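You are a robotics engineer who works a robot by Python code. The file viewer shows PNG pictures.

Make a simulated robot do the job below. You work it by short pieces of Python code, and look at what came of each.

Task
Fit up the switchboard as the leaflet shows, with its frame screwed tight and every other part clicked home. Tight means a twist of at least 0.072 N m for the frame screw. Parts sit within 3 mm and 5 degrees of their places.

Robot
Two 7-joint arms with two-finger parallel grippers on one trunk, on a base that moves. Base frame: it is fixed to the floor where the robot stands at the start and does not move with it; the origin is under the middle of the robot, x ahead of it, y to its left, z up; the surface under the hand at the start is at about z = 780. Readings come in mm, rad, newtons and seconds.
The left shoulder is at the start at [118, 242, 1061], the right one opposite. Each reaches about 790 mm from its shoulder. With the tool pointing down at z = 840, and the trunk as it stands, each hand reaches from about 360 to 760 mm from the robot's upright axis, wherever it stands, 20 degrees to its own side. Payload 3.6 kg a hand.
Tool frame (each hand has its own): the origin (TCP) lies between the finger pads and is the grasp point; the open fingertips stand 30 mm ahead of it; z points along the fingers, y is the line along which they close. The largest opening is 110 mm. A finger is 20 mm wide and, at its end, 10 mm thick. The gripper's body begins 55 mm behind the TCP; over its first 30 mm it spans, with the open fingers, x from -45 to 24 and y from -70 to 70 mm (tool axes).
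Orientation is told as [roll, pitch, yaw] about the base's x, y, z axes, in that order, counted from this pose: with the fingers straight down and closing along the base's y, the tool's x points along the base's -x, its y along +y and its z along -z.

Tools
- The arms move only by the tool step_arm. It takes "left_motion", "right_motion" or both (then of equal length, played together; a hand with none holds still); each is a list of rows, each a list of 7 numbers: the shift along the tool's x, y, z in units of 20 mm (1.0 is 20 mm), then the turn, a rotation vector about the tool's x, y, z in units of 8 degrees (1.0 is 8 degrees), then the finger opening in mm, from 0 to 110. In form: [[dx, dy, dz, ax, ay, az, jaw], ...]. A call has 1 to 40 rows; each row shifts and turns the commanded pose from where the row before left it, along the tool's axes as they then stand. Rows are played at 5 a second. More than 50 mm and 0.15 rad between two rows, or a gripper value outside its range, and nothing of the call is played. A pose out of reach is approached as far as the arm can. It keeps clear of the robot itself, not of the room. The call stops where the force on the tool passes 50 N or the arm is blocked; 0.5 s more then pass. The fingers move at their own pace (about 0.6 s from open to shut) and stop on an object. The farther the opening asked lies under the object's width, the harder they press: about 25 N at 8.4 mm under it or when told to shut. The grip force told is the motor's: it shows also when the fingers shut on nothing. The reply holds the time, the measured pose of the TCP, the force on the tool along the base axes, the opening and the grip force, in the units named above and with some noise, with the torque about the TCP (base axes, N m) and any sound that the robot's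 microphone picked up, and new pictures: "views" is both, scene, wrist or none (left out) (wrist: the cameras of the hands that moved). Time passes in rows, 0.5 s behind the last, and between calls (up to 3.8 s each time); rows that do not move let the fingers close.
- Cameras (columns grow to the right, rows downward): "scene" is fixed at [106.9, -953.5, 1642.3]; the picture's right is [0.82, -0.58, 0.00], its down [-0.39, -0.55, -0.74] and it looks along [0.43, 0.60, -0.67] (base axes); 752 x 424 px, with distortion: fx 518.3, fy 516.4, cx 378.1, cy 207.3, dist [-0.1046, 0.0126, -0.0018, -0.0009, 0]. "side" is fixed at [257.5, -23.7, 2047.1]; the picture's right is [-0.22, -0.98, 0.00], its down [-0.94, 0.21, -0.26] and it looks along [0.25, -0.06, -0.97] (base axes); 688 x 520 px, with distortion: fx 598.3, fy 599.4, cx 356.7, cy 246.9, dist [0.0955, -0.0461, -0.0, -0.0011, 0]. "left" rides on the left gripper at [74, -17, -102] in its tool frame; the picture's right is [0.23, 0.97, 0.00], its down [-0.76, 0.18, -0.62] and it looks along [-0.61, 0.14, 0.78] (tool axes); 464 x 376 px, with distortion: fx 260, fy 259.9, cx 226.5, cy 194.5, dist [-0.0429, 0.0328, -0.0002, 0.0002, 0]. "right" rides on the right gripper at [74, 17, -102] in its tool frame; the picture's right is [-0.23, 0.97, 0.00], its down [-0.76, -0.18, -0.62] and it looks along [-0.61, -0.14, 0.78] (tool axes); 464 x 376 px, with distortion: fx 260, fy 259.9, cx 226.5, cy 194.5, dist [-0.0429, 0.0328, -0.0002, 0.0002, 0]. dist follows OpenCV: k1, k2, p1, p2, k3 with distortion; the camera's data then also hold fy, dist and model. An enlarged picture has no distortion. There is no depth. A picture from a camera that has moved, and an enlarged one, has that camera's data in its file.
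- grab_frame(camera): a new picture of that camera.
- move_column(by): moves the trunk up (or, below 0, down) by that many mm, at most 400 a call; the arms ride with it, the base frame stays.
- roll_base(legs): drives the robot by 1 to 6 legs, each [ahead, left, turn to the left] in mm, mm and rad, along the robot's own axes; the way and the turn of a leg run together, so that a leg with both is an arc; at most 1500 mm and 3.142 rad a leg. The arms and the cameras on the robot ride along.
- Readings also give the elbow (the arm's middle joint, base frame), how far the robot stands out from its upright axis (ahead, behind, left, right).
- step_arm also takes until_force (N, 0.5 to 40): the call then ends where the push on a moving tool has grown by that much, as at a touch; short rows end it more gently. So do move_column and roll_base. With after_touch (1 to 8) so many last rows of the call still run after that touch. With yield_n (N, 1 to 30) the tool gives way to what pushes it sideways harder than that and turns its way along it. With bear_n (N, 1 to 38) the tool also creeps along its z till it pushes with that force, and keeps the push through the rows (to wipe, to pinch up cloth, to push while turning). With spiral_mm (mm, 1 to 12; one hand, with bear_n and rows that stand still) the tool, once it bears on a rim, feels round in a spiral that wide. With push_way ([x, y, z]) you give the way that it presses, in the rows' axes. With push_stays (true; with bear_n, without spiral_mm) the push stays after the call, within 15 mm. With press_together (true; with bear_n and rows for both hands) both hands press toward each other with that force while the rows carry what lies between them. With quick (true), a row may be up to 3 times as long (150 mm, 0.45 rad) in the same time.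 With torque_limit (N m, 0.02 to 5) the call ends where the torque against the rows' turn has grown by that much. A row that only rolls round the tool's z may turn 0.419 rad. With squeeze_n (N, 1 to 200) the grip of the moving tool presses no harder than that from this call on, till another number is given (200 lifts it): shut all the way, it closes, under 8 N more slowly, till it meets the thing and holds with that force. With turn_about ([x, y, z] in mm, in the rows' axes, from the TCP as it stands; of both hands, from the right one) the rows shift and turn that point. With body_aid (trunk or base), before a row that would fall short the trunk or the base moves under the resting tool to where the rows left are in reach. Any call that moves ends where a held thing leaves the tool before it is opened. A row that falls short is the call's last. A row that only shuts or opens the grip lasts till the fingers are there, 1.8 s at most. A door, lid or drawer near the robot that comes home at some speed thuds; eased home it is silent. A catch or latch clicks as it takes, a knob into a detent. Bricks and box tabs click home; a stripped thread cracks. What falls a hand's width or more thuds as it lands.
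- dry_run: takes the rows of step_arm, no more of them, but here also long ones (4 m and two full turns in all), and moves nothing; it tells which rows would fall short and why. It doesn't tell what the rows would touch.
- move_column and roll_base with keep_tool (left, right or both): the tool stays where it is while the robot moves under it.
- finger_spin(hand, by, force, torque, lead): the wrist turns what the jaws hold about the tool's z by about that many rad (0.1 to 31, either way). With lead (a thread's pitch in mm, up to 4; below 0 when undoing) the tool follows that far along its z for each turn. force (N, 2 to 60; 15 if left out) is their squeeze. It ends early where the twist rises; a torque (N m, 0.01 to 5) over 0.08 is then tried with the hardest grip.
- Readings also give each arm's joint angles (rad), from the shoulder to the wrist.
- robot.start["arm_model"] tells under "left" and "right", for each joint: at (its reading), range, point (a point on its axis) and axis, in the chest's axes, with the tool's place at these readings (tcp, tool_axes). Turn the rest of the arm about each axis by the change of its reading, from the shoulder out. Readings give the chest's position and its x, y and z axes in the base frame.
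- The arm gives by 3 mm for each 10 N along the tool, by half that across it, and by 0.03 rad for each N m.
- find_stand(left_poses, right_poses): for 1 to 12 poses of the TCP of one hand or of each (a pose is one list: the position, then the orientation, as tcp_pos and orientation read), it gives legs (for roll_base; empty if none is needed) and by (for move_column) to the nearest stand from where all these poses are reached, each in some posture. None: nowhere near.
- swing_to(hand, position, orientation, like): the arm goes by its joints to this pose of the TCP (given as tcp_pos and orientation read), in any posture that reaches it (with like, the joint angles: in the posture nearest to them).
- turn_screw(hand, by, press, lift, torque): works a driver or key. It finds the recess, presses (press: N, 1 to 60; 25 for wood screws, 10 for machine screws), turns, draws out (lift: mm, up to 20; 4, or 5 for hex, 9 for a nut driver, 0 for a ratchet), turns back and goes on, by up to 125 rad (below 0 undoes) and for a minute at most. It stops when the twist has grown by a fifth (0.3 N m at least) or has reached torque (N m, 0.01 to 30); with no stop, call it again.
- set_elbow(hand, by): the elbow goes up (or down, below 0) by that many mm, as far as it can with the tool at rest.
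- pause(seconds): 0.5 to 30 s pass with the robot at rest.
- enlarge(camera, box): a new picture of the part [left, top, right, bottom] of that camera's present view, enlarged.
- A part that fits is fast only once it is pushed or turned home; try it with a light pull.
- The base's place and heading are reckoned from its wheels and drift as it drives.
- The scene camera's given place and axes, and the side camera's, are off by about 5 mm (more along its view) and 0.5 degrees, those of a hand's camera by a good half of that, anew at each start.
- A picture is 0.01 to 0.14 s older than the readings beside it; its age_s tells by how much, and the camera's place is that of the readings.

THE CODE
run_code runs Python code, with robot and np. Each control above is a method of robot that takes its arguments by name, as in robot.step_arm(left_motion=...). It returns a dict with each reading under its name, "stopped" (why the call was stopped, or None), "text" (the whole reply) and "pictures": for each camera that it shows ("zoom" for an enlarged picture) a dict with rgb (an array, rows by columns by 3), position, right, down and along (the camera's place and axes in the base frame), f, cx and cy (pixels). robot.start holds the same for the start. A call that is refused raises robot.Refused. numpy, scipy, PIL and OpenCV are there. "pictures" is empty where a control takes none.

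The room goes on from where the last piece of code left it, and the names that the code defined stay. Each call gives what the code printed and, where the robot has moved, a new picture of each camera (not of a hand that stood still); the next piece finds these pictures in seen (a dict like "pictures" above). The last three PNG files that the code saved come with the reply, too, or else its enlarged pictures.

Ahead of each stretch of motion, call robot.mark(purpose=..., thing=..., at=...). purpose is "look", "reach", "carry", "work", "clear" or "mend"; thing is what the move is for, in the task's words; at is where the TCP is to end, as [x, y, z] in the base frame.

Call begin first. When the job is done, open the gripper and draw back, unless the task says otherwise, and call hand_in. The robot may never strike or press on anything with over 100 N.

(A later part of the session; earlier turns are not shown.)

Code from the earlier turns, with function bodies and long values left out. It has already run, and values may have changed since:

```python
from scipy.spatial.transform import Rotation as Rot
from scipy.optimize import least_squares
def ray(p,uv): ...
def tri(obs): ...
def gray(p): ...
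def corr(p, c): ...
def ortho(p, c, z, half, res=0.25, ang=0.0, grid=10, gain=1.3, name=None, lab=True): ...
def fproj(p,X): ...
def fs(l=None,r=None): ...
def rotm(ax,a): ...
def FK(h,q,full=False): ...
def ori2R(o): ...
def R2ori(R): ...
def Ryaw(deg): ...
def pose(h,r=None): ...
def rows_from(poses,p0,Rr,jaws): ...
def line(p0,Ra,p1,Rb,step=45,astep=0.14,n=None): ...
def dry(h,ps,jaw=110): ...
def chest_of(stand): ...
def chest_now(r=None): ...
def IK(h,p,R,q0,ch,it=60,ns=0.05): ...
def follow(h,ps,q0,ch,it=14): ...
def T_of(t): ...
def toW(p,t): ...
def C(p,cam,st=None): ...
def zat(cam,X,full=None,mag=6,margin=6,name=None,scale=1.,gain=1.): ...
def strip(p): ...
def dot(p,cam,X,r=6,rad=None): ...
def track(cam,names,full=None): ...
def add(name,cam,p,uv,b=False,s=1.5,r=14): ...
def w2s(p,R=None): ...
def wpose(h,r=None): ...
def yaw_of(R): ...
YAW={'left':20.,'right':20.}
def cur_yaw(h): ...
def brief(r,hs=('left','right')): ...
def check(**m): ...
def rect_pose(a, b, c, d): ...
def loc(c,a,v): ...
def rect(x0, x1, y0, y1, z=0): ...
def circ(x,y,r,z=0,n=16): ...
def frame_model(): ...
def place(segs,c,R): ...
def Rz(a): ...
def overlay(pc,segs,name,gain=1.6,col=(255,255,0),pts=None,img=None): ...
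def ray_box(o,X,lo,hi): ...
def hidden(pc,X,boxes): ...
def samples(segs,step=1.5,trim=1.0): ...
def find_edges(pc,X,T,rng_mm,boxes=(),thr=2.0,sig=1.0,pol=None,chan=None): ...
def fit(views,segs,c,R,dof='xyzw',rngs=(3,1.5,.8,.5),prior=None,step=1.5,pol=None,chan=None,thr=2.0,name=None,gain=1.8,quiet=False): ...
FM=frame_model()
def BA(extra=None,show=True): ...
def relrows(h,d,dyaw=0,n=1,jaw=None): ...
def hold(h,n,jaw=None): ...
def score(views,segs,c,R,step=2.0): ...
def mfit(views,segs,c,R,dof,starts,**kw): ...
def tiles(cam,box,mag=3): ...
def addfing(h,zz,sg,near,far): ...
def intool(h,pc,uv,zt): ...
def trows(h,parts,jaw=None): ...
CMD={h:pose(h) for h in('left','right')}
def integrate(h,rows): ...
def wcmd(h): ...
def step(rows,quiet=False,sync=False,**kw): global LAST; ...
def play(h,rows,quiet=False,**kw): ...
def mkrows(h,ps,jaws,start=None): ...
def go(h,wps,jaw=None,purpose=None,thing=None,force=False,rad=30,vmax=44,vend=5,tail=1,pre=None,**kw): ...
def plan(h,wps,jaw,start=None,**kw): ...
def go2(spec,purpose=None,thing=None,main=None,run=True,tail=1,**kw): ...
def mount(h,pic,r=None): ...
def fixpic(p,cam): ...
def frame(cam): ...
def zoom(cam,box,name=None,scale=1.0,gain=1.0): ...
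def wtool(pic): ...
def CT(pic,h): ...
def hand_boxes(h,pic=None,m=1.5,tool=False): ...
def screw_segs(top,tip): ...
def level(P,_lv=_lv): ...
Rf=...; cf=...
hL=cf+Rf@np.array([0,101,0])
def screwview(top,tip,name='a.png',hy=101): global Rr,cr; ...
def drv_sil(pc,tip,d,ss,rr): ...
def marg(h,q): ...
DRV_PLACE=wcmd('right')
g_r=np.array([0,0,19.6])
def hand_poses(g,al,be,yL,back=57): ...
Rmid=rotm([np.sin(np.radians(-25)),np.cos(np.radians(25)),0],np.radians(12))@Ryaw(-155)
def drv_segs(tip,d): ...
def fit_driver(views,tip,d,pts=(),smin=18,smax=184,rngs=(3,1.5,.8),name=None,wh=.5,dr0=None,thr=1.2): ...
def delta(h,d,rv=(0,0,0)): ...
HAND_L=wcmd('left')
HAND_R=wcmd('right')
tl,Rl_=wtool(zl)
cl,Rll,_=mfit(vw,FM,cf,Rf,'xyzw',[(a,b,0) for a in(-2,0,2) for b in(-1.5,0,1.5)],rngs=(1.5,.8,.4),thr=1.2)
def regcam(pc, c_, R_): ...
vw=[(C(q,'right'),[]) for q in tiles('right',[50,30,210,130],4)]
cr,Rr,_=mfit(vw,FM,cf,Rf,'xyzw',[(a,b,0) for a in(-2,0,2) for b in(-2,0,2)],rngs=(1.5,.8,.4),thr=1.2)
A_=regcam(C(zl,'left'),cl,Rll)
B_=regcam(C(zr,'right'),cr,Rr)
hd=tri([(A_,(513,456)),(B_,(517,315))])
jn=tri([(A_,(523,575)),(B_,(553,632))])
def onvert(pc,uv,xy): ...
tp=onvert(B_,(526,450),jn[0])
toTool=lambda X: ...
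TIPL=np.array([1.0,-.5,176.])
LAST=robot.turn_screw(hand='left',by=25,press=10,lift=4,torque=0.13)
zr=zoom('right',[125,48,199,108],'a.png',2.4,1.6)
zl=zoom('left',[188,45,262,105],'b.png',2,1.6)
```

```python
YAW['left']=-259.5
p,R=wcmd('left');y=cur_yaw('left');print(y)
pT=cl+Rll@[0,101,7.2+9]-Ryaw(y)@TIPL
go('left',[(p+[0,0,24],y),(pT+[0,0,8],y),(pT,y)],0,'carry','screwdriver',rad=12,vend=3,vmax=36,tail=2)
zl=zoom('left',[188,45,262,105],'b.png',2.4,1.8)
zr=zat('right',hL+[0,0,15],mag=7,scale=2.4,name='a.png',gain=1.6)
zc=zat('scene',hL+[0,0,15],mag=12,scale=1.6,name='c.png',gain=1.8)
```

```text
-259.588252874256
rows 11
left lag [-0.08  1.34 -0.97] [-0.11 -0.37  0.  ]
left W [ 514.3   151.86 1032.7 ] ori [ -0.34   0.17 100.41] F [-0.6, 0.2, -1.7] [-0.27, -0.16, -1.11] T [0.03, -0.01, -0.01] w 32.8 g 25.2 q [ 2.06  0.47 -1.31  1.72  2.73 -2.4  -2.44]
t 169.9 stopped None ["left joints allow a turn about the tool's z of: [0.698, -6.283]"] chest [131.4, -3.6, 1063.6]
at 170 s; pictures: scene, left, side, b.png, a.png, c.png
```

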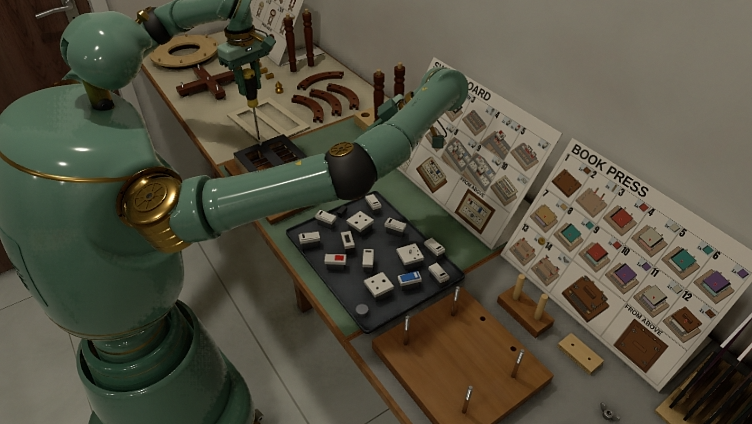

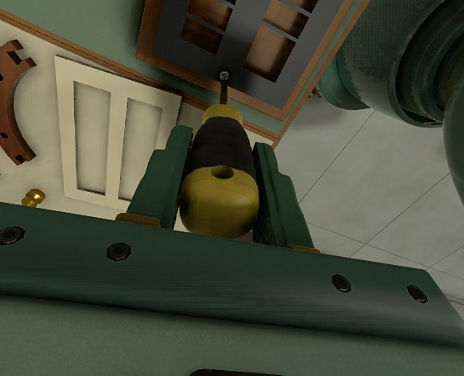

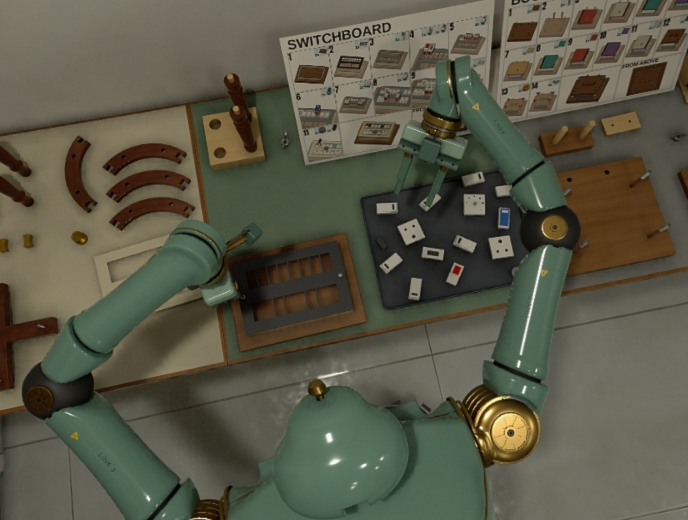

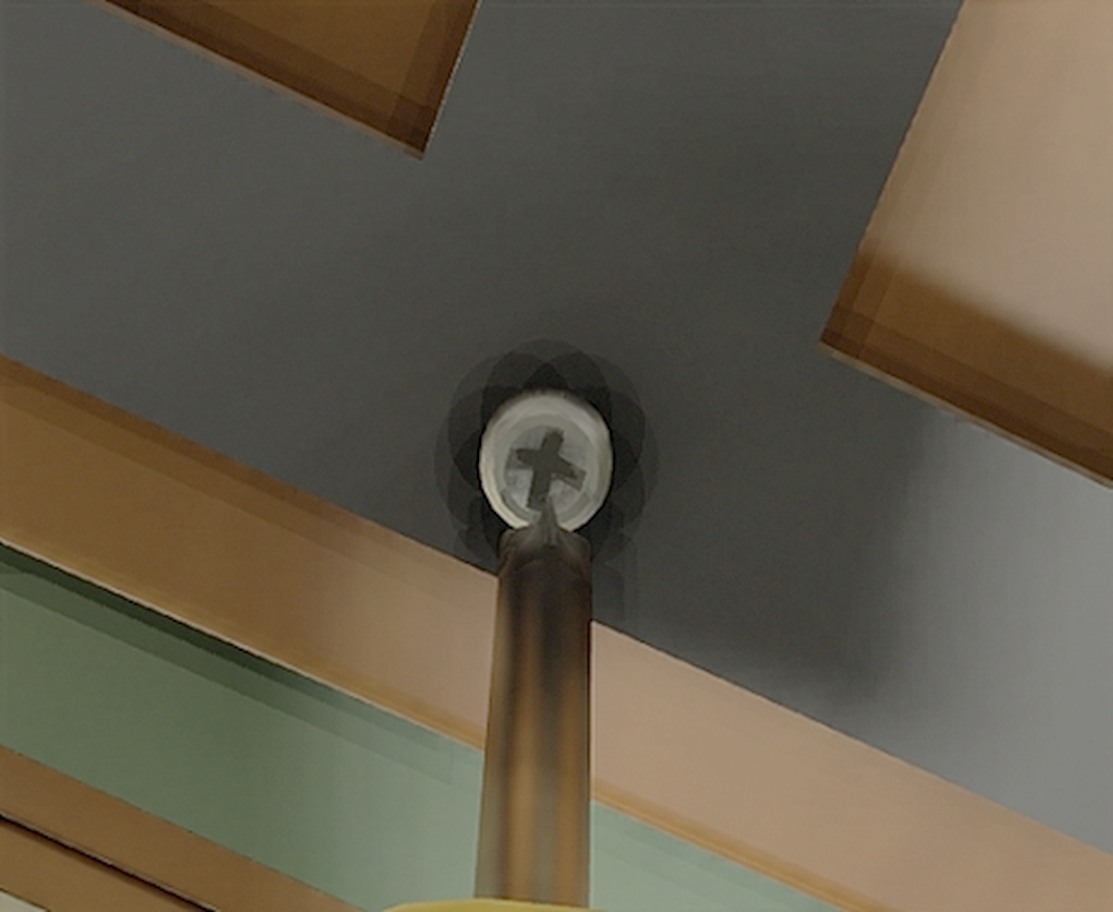

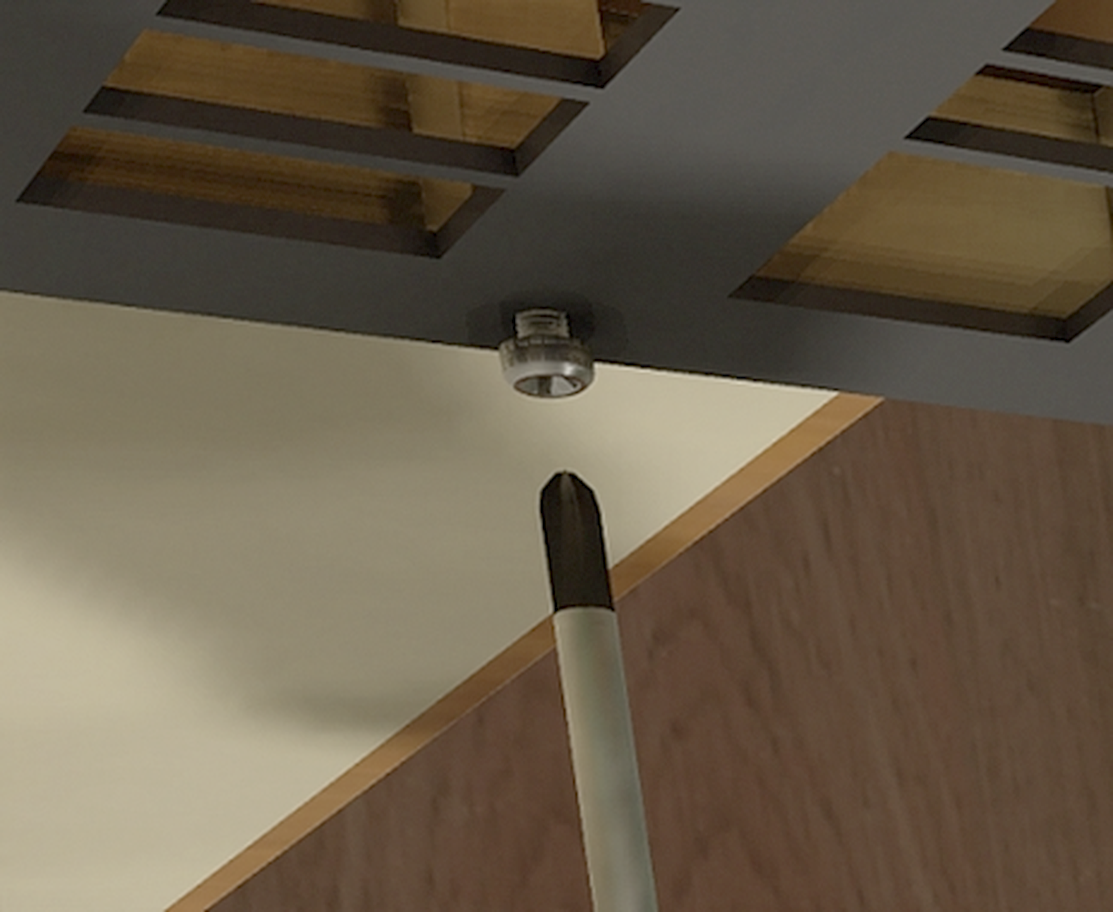

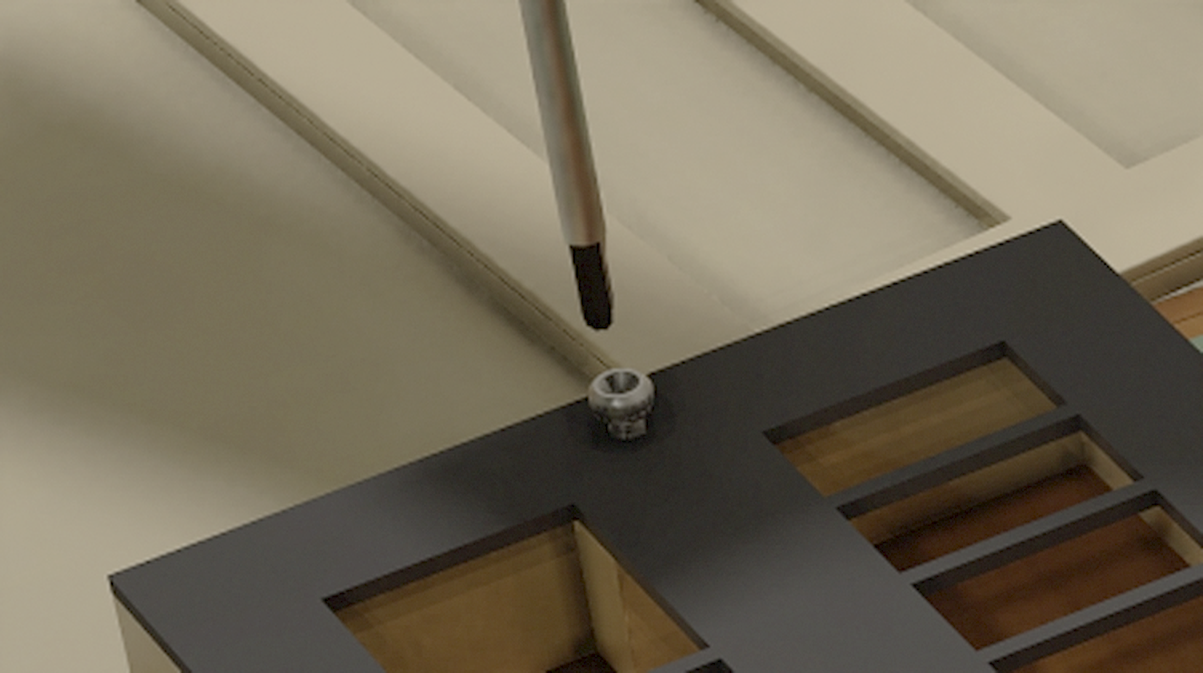

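```python
Hd=hL+[0,0,7.2];tl,Rl_=wtool(zl)
ob=[(C(zr,'right'),(551,385),(565,471)),(C(zc,'scene'),(621,382),(600,328)),(C(zl,'left'),(546,470),(548,505))]
print(fproj(CT(zl,'left'),TIPL[None]))
f=lambda d:np.concatenate([((fproj(pc,(Hd+d)[None])-fproj(pc,Hd[None]))[0]-(np.array(b)-a))*np.linalg.norm(Hd-pc['position'])/pc['f'] for pc,a,b in ob])
s=least_squares(f,[0,0,9.]);print(s.x,s.fun)
d=Rl_.T@(-s.x+[0,0,5.5]);print(d)
robot.mark(purpose='work',thing='frame screw',at=[float(v) for v in w2s(wcmd('left')[0]+[0,0,-15])])
play('left',trows('left',[(d[0],d[1],d[2]/2),(0,0,d[2]/2)])+hold('left',1))
LAST=robot.turn_screw(hand='left',by=40,press=10,lift=4,torque=0.13);print(LAST['text']);CMD['left']=pose('left')
zr=zat('right',hL+[0,0,15],mag=7,scale=2.4,name='a.png',gain=1.6)
```

```text
[[527.3  508.43]]
[-0.56  0.27  9.3 ] [ 0.3  -0.08  0.96  0.01  0.24  0.65]
[ 0.35 -0.47  3.81]
left lag [0.49 1.1  0.44] [-0.11 -0.37  0.  ]
left W [ 515.4   151.36 1030.3 ] ori [ -0.34   0.17 100.41] F [-0.1, -0.4, -1.1]  T [-0.01, 0.03, 0.0] w 32.8 g 25.1 q [ 2.05  0.47 -1.31  1.72  2.71 -2.4  -2.44]
t 170.6 stopped None ["left joints allow a turn about the tool's z of: [0.698, -6.283]"] chest [131.5, -3.6, 1063.5]
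time_s: 232.0
left_tcp_pos: [514.5, 152.9, 1026.9]
left_orientation: [-0.008, -0.007, 1.428]
left_ft_force: [-0.3, -0.1, -1.0]
left_wrist_torque: [0.0, 0.01, -0.01]
left_grip_width: 32.5
left_grip_force: 25.2
left_joint angles: [1.887, 0.415, -1.112, 1.724, 2.88, -2.763, -2.454]
left_elbow: [389.9, 380.8, 1085.6]
right_tcp_pos: [611.1, -221.0, 1021.9]
right_orientation: [0.001, -0.858, 2.531]
right_ft_force: [-0.1, -0.2, 0.7]
right_wrist_torque: [0.02, 0.04, -0.01]
right_grip_width: 50.5
right_grip_force: 0.0
right_joint angles: [2.129, 0.717, -1.829, 0.99, -1.758, 2.751, 0.026]
right_elbow: [454.7, -388.5, 1126.7]
trunk travel left (down, up): [-181.0, 582.0]
robot x, y, heading: [32.2, -14.6, 0.143]
stands out: [710.0, 296.0, 415.0, 494.0]
chest position: [129.5, -3.9, 1067.9]
chest axes: [[0.9517, 0.1362, -0.275], [-0.1416, 0.9899, 0.0], [0.2723, 0.039, 0.9614]]
turned: 12.444
at 232 s; pictures: scene, left, side, a.png
```

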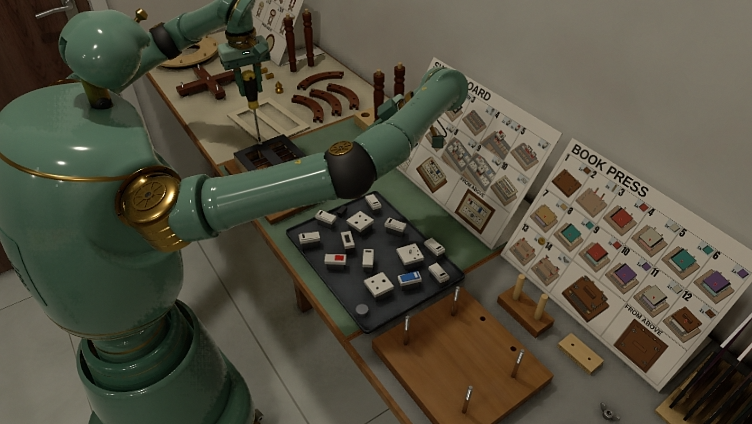

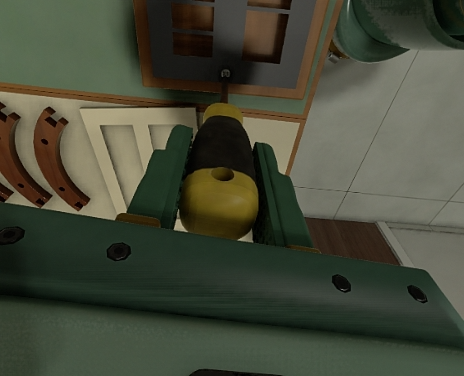

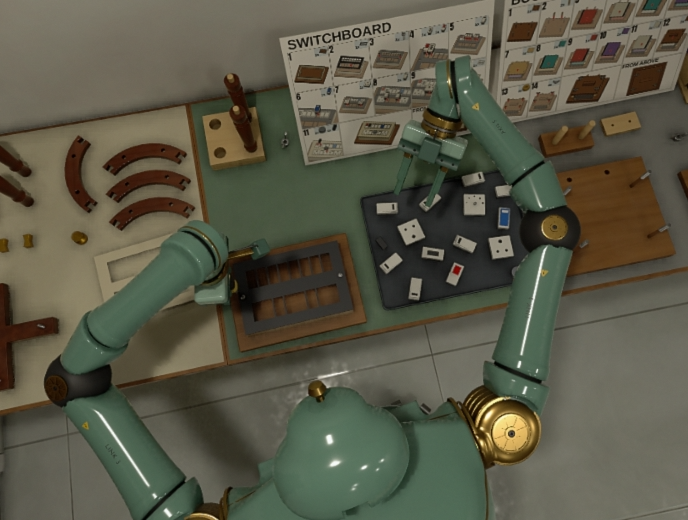

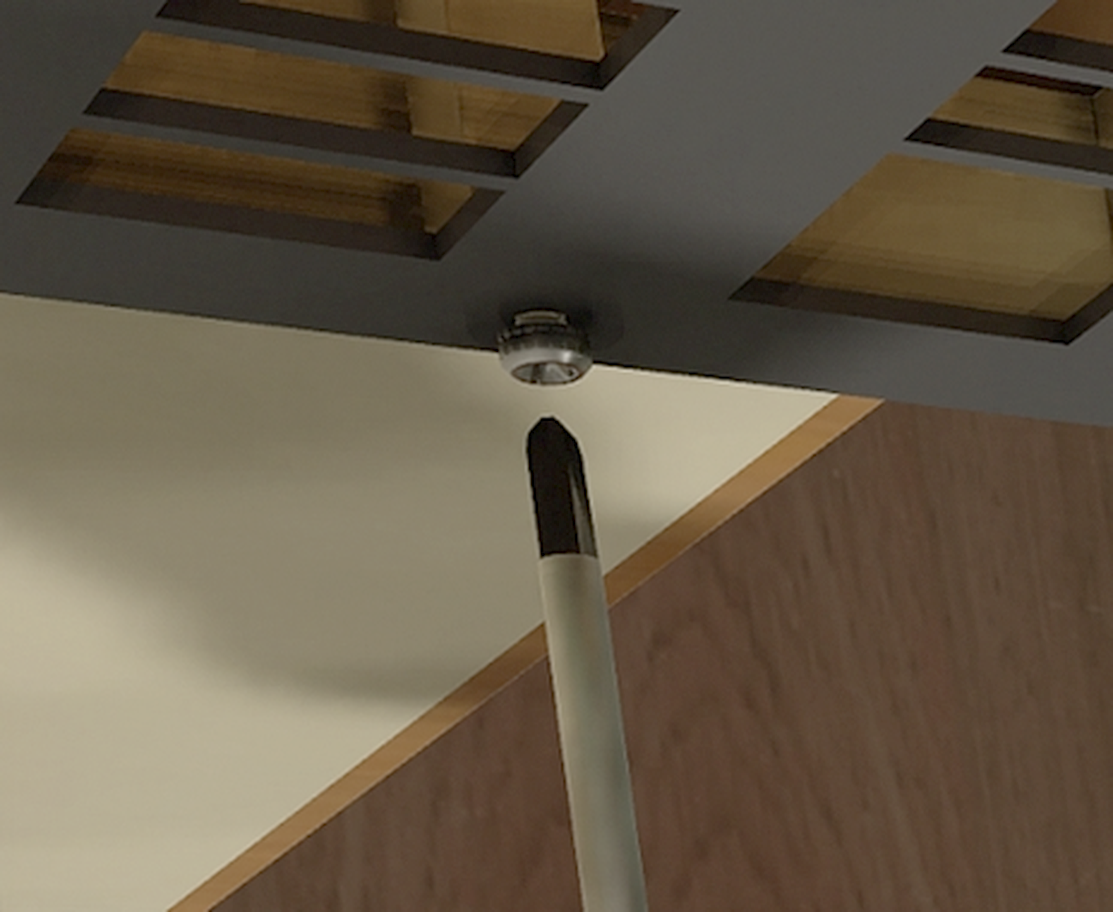

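```python
LAST=robot.turn_screw(hand='left',by=25,press=10,lift=4,torque=0.13);brief(LAST,['left']);CMD['left']=pose('left')
zr=zat('right',hL+[0,0,15],mag=7,scale=2.4,name='a.png',gain=1.6)
```

```text
left W [ 515.51  152.56 1024.2 ] ori [-0.46 -0.29 87.69] F [-0.2, 0.2, -1.3]  T [-0.01, -0.01, -0.02] w 32.1 g 25.1 q [ 1.94  0.44 -1.18  1.74  2.8  -2.62 -2.47]
t 279.6 stopped None ['turned: 10.891'] chest [131.2, -4.2, 1064.6]
at 280 s; pictures: scene, left, side, a.png
```

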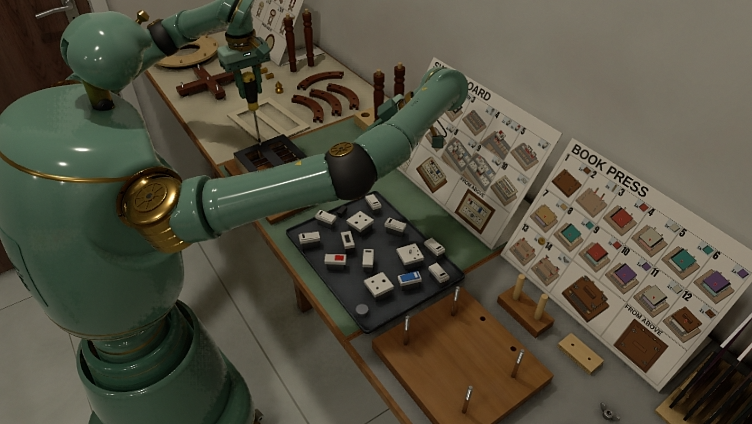

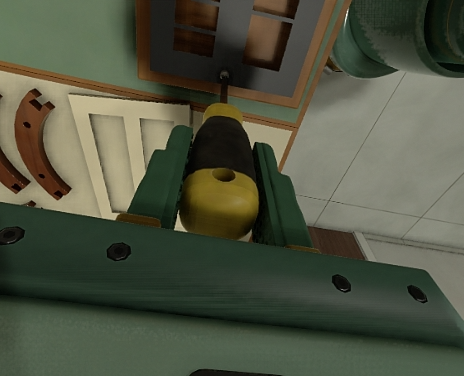

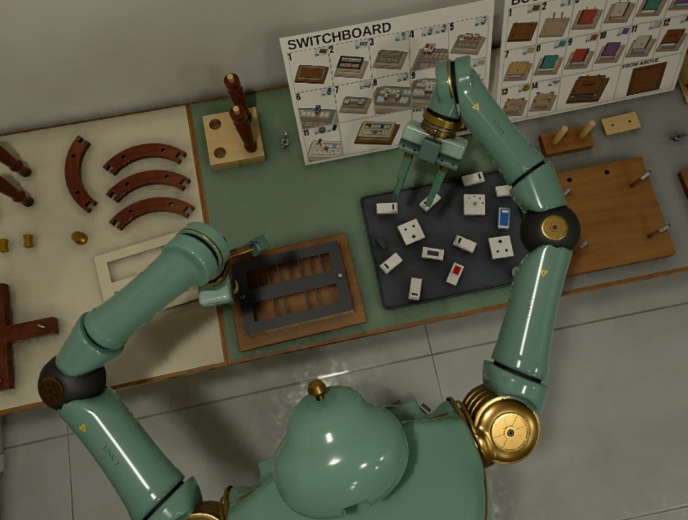

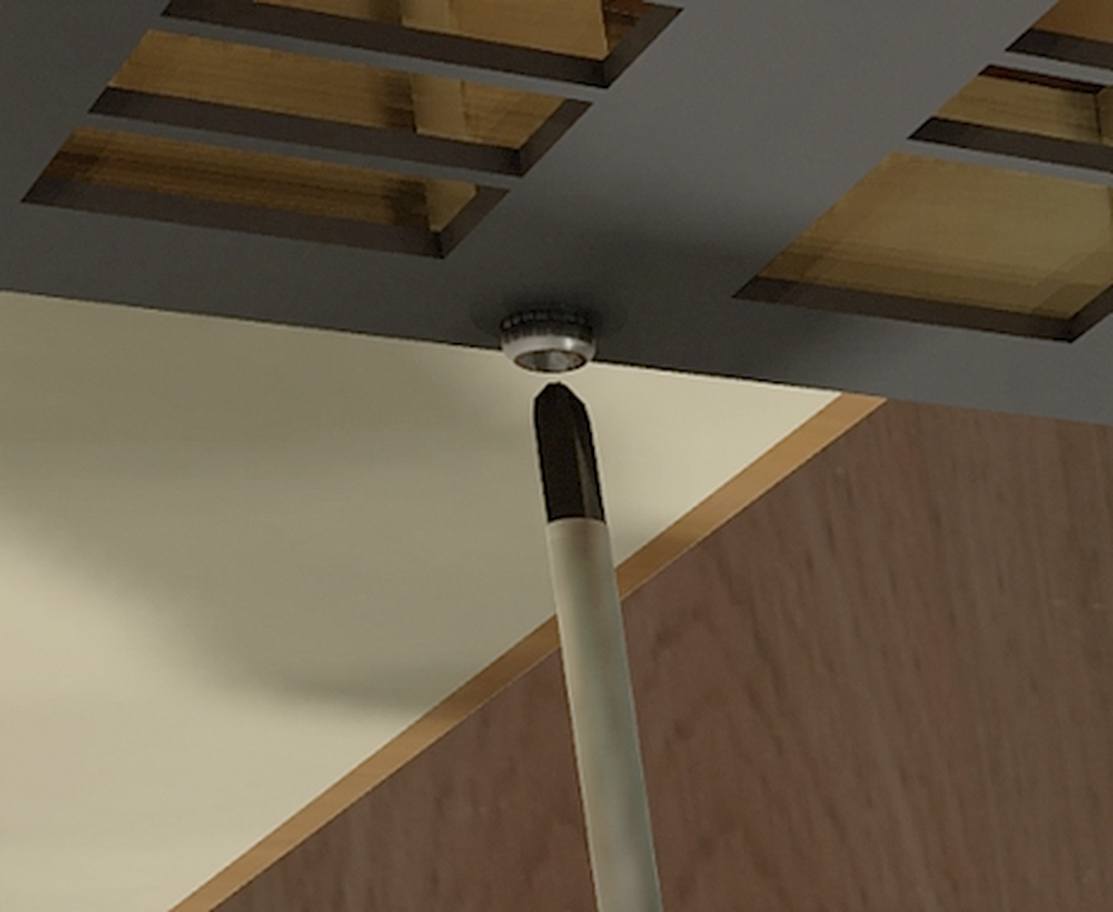

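```python
LAST=robot.turn_screw(hand='left',by=12,press=10,lift=4,torque=0.13);brief(LAST,['left']);CMD['left']=pose('left')
zr=zat('right',hL+[0,0,15],mag=7,scale=2.4,name='a.png',gain=1.6)
zl=zoom('left',[150,50,300,260],'b.png',2,1.6)
```

```text
left W [ 515.1   150.36 1016.7 ] ori [-0.57 -1.38 99.55] F [-1.4, 0.3, -0.8]  T [-0.01, 0.04, 0.01] w 31.8 g 25.2 q [ 2.    0.45 -1.27  1.74  2.73 -2.49 -2.37]
t 330.5 stopped the twist has grown ['turned: 4.328', 'stopped: the twist has grown'] chest [132.1, -4.4, 1062.4]
at 330 s; pictures: scene, left, side, a.png, b.png
```

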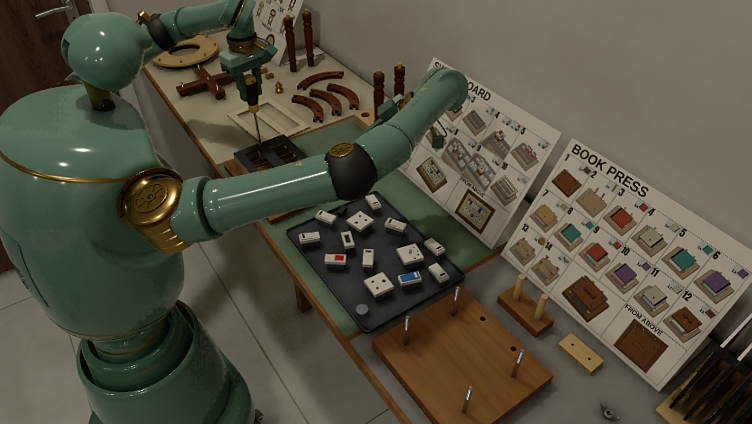

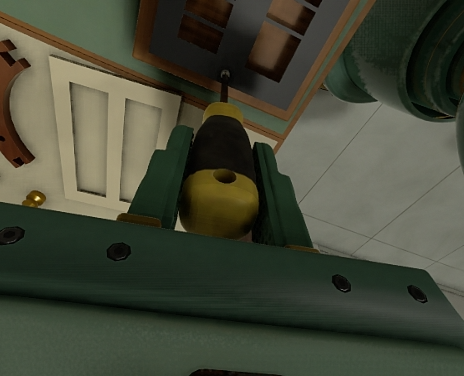

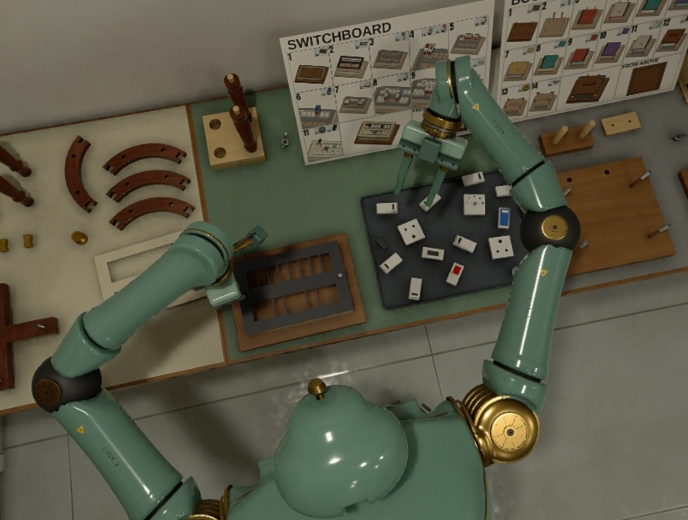

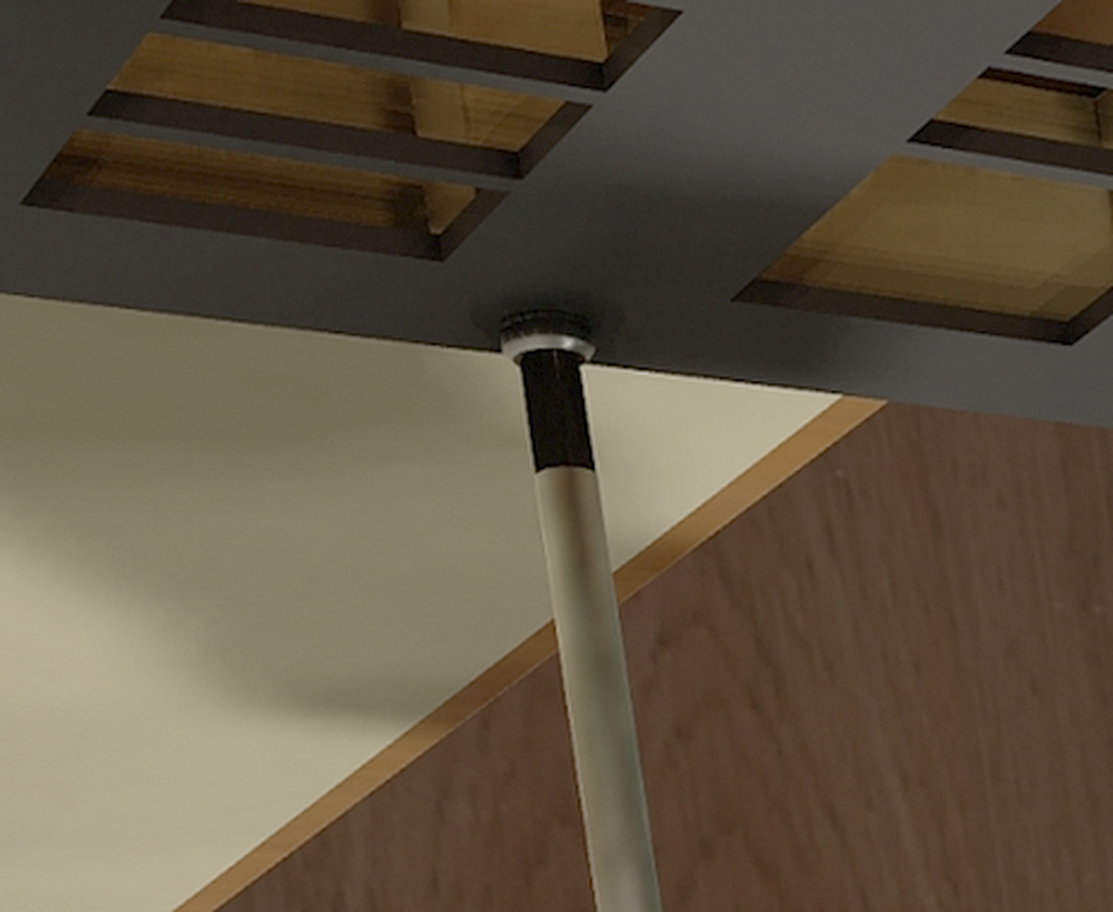

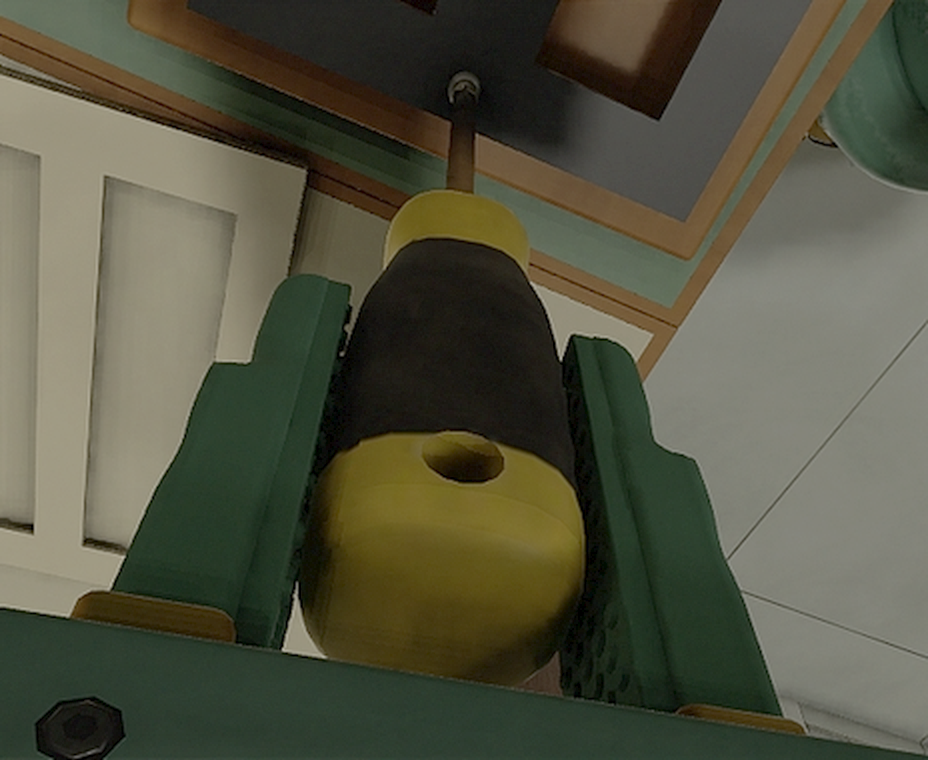

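```python
y0=yaw_of(wpose('left')[1])
r=play('left',trows('left',[(0,0,0,0,0,0)]*3+[(0,0,0,0,0,1.2)]*12),bear_n=10,torque_limit=0.1)
print('turned deg',y0-yaw_of(wpose('left')[1]));print(r['text'])
```

```text
left lag [0. 0. 0.] [0. 0. 0.]
left W [ 515.5   149.86 1016.7 ] ori [-0.52 -1.72 96.34] F [-0.5, 0.0, -2.0]  T [-0.03, 0.05, 0.04] w 31.8 g 24.9 q [ 2.    0.44 -1.27  1.73  2.74 -2.51 -2.41]
t 332.5 stopped stopped in row 7 (left hand): the torque grew by the amount asked; the commanded pose is now the measured one ["left joints allow a turn about the tool's z of: [0.698, -6.283]", 'stopped in row 7 (left hand): the torque grew by the amount asked; the commanded pose is now the measured one'] chest [132.0, -4.3, 1062.4]
turned deg 3.2085636527326216
time_s: 332.5
left_tcp_pos: [513.7, 150.3, 1016.7]
left_orientation: [-0.009, -0.03, 1.683]
left_ft_force: [-0.5, 0.0, -2.0]
left_wrist_torque: [-0.03, 0.05, 0.04]
left_grip_width: 31.8
left_grip_force: 24.9
left_joint angles: [1.997, 0.442, -1.267, 1.733, 2.738, -2.506, -2.414]
left_elbow: [385.6, 384.0, 1106.6]
right_tcp_pos: [610.9, -221.0, 1022.0]
right_orientation: [0.001, -0.858, 2.533]
right_ft_force: [0.6, 0.0, 0.4]
right_wrist_torque: [-0.04, -0.01, 0.01]
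right_grip_width: 50.5
right_grip_force: 0.0
right_joint angles: [2.145, 0.723, -1.829, 1.0, -1.759, 2.758, 0.03]
right_elbow: [453.0, -388.1, 1124.3]
left joints allow a turn about the tool's z of: [0.698, -6.283]
trunk travel left (down, up): [-176.0, 587.0]
robot x, y, heading: [32.2, -14.6, 0.143]
stands out: [710.0, 296.0, 418.0, 495.0]
chest position: [132.0, -4.3, 1062.4]
chest axes: [[0.9502, 0.1359, -0.2803], [-0.1416, 0.9899, 0.0], [0.2775, 0.0397, 0.9599]]
stopped in row 7 (left hand): the torque grew by the amount asked; the commanded pose is now the measured one
at 332 s; pictures: scene, left, side
```

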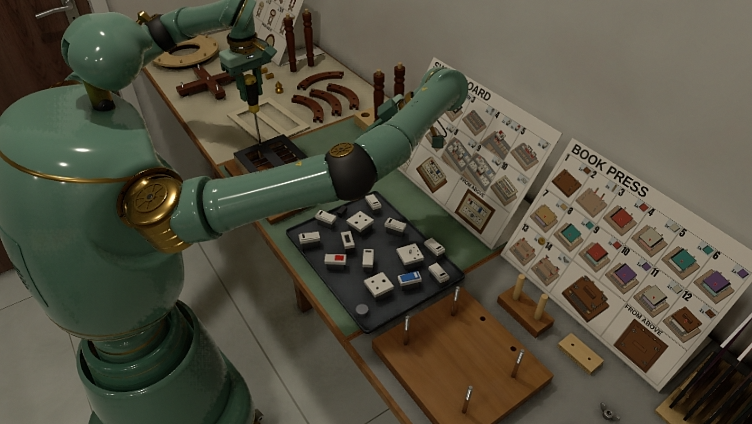

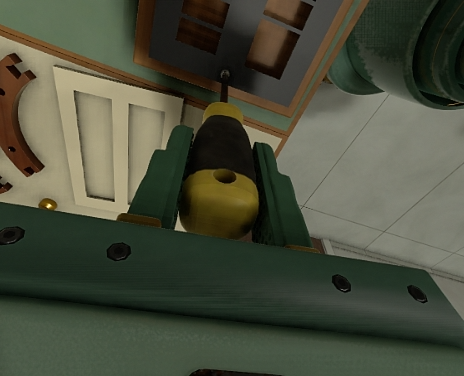

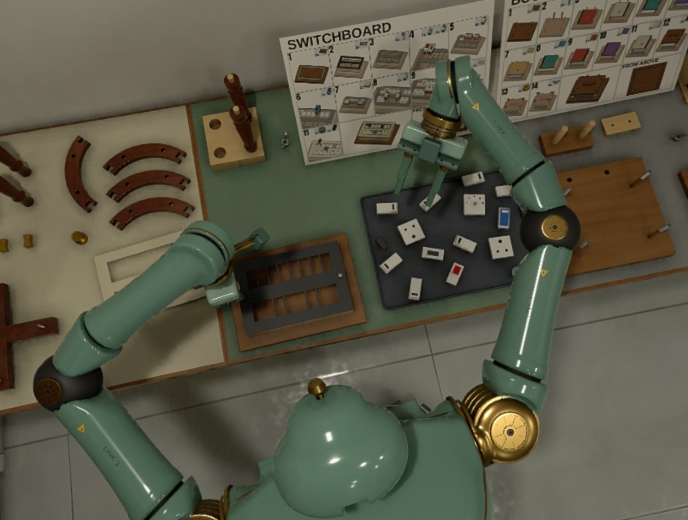

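```python
YAW['left']=-263.6
p,R=wcmd('left')
specL=([(p-26*R[:,2],R),([505,90,1052],Ryaw(-150)),HAND_L],0,dict(rad=25))
pR,RR=HAND_R
specR=([(pR-62*RR[:,2],RR)],50,dict(wait=26))
ok=go2({'left':specL,'right':specR},'carry','screwdriver',tail=1)
YAW['left']=-35
zr=zoom('right',[120,0,340,230],None,2.4)
tl,Rl_=wpose('left');overlay(C(zr,'right'),drv_segs(tl+Rl_@[1.5,0,176],Rl_[:,2]),'a.png',col=(255,0,0))
```

```text
rows 34 True
left lag [-0.54  1.13 -0.5 ] [ 0.23 -0.12 -0.23]
right lag [ 1.61 -0.02 -0.51] [-0.11 -0.09  0.09]
left W [ 542.47   -5.38 1034.4 ] ori [  1.03 -37.01 -35.44] F [-0.4, 0.3, -0.3]  T [0.02, 0.03, 0.02] w 31.8 g 25.1 q [ 2.68  0.2  -2.02  1.9   1.97 -0.82  1.16]
right W [ 627.29  -60.51 1042.7 ] ori [  0.06 -49.16 145.05] F [0.5, 0.4, 0.2]  T [0.0, 0.01, 0.03] w 50.5 g 0.0 q [ 2.08  0.34 -1.67  0.78 -1.56  2.54  0.41]
t 339.7 stopped None ["left joints allow a turn about the tool's z of: [4.363, -2.269]", "right joints allow a turn about the tool's z of: [2.618, -3.316]"] chest [131.5, -4.1, 1064.0]
at 340 s; pictures: scene, right, left, side, a.png
```

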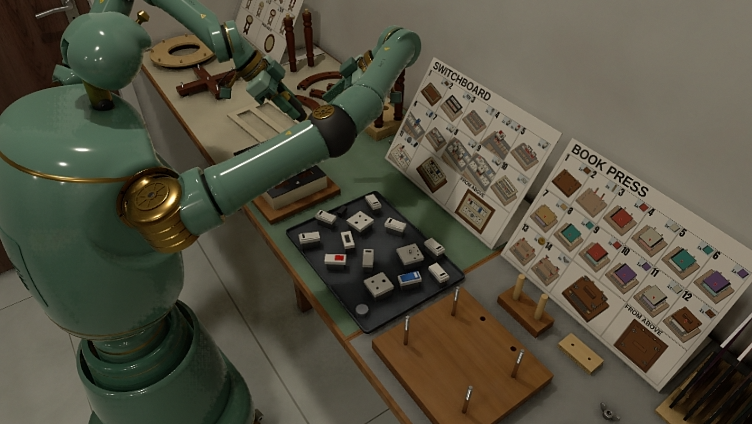

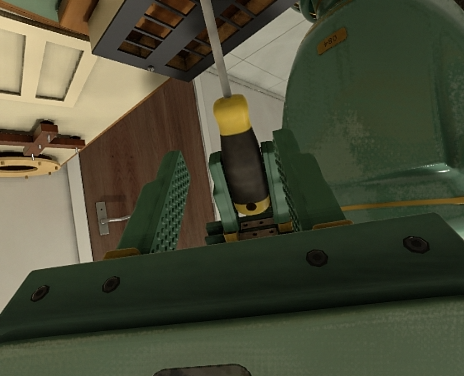

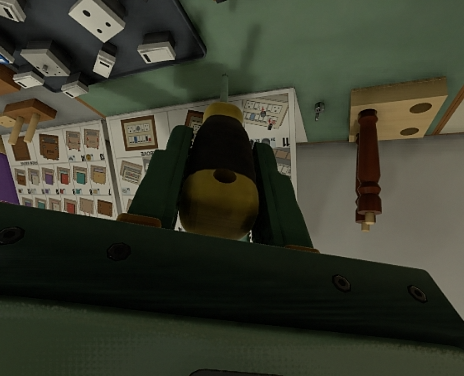

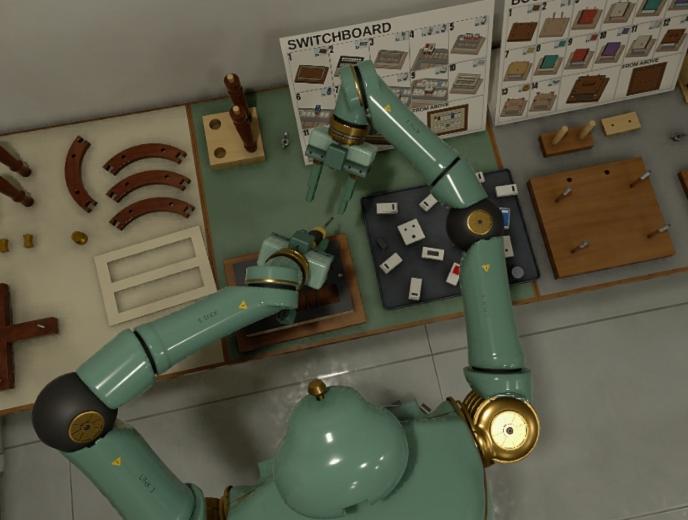

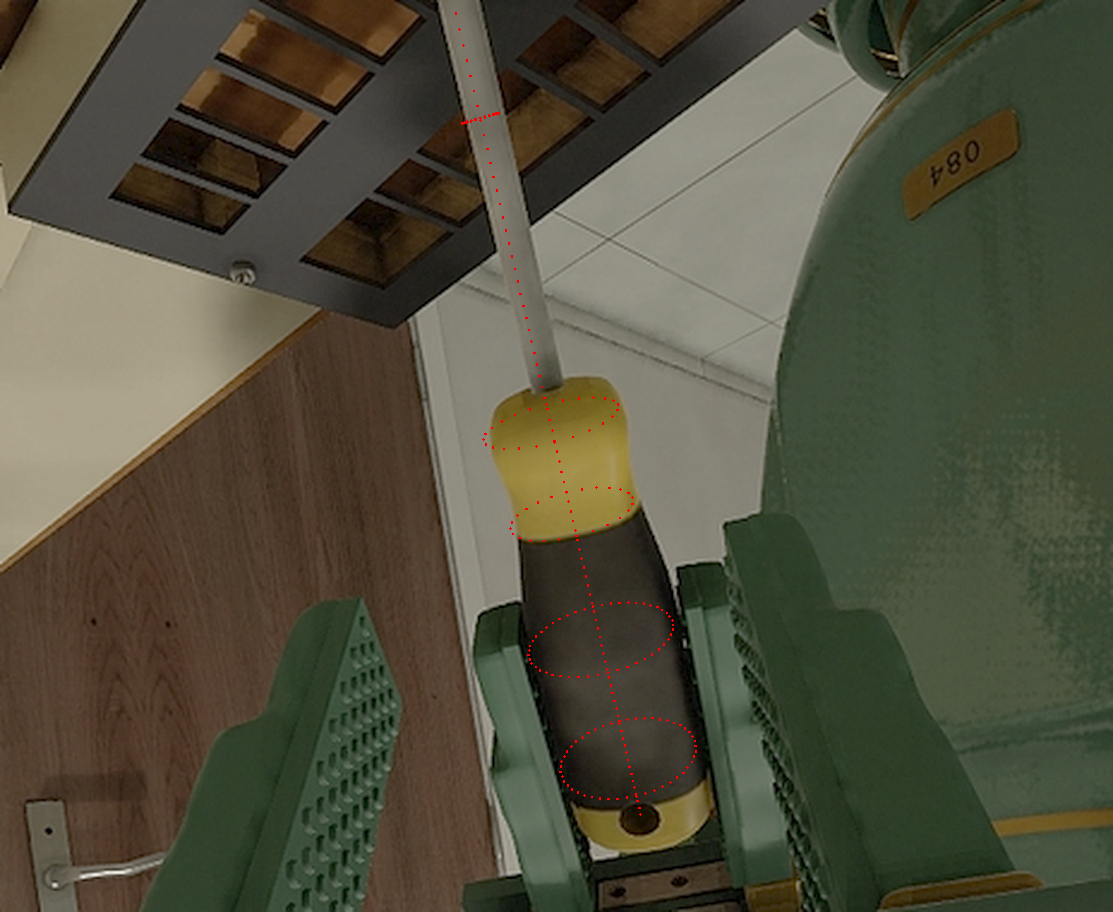

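```python
pR,RR=HAND_R
go('right',[(pR+RR@[0,.5,0],RR)],46,'reach','screwdriver',vmax=20,vend=3,tail=1)
play('right',hold('right',2,0))
assert 22<LAST['right_grip_width']<31
zr=zoom('right',[120,0,340,230],'a.png',2.4,1.5)
```

```text
rows 6
right lag [ 0.54 -0.61  0.42] [-0.05  0.   -0.03]
right W [ 587.43  -34.55 1003.2 ] ori [  0.06 -49.27 144.93] F [1.3, -0.8, -0.2]  T [0.02, 0.03, -0.02] w 45.7 g 0.0 q [ 1.94  0.45 -1.49  1.13 -1.46  2.2   0.82]
t 341.1 stopped None ["right joints allow a turn about the tool's z of: [2.269, -3.84]"] chest [131.5, -4.1, 1064.0]
right lag [ 0.34 -1.11  0.42] [-0.04  0.27  0.03]
right W [ 587.23  -35.05 1003.2 ] ori [  0.29 -49.5  144.82] F [-2.0, -0.9, 0.8] [-1.12, -0.67, 0.39] T [-0.04, 0.05, 0.04] w 25.5 g 24.9 q [ 1.94  0.45 -1.49  1.13 -1.46  2.2   0.81]
t 342.3 stopped None ["right joints allow a turn about the tool's z of: [2.269, -3.84]"] chest [131.5, -4.0, 1064.0]
at 342 s; pictures: scene, right, side, a.png
```

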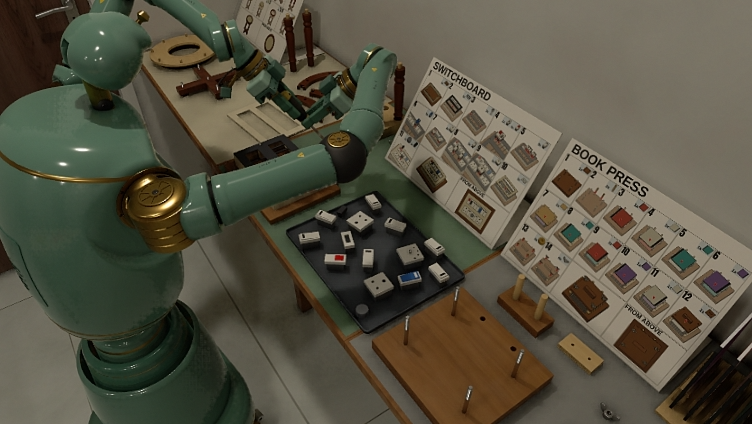

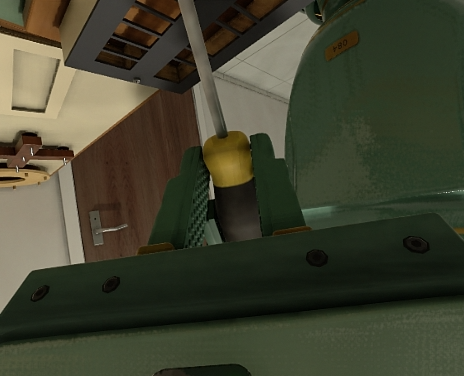

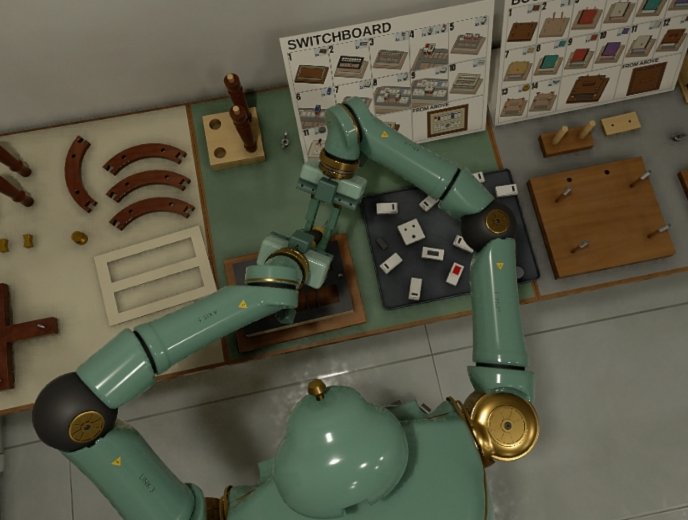

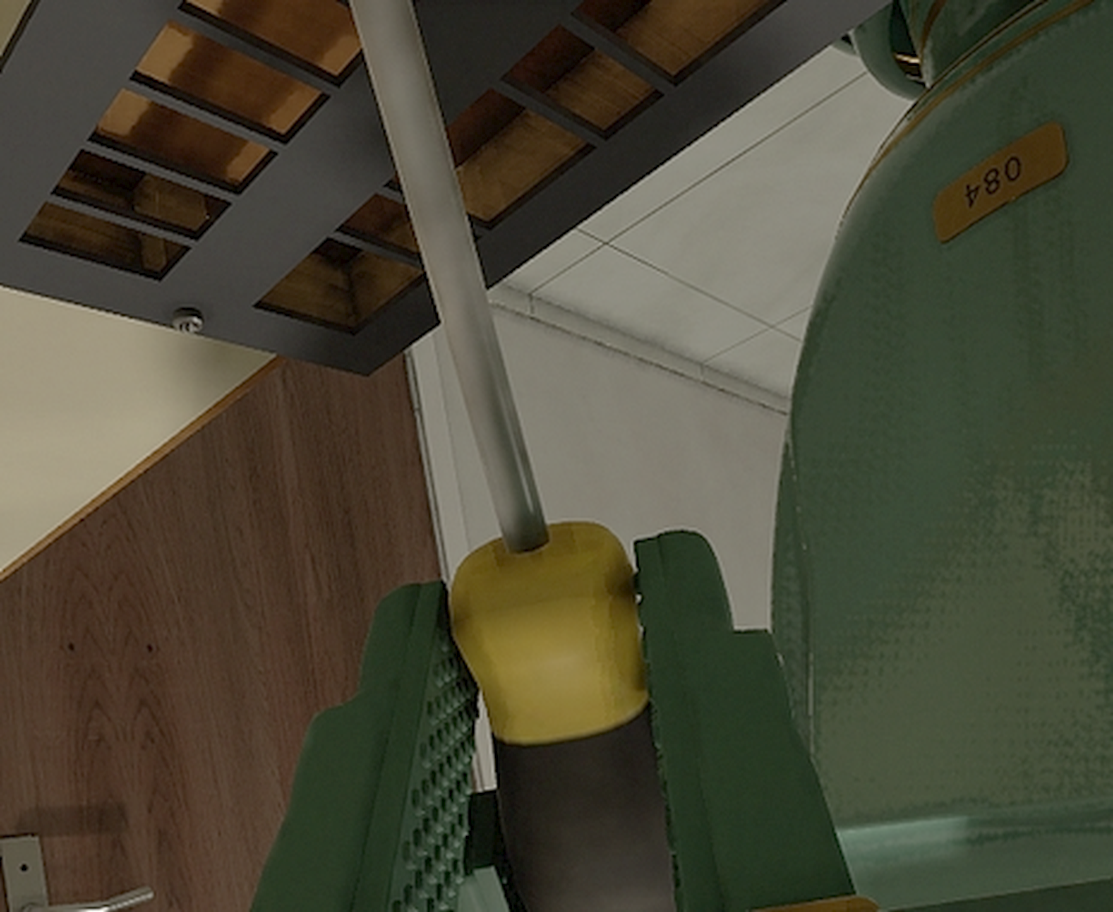

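```python
p,R=wcmd('left')
robot.mark(purpose='clear',thing='screwdriver',at=[float(v) for v in w2s(p-80*R[:,2])])
play('left',hold('left',2,56),quiet=True)
specL=([(p-95*R[:,2],R),([470,200,1080],None),([440,370,985],Ryaw(-80))],56,dict(rad=40))
pD,RD=DRV_PLACE;RD2=RD@Rot.from_rotvec([0,np.radians(-2.5),0]).as_matrix();pD2=pD+RD@g_r-RD2@g_r
specR=([([650,-230,950],Rmid),(pD2+[-4,0,70],RD2),(pD2+[-2,0,9],RD2)],0,dict(rad=60,wait=6,vend=4))
ok=go2({'right':specR,'left':specL},'carry','screwdriver',tail=1)
YAW['left']=-80;YAW['right']=-85
zd2=zoom('scene',[405,195,495,265],'b.png',1.5,1.4)
```

```text
rows 29 True
right lag [ 1.59 -1.1   0.62] [-0.14 -0.01 -0.16]
left lag [-1.07  0.77  2.4 ] [ 0.25 -0.07 -0.07]
right W [ 744.74 -361.88  824.1 ] ori [  0.    -2.64 -85.  ] F [-0.5, 0.2, -0.6]  T [-0.01, 0.02, 0.0] w 25.4 g 24.7 q [ 1.94  0.73 -1.96  0.86 -1.84  1.64 -1.91]
left W [438.93 370.77 987.4 ] ori [  0.11   0.23 -80.07] F [1.0, 0.1, 0.2]  T [0.02, 0.02, 0.04] w 56.0 g 0.1 q [ 2.48  1.18 -1.9   2.03  2.6  -2.09  0.01]
t 349.2 stopped None ["left joints allow a turn about the tool's z of: [3.491, -2.967]", "right joints allow a turn about the tool's z of: [5.061, -1.047]"] chest [131.2, -3.6, 1060.9]
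at 349 s; pictures: scene, right, left, side, b.png
```

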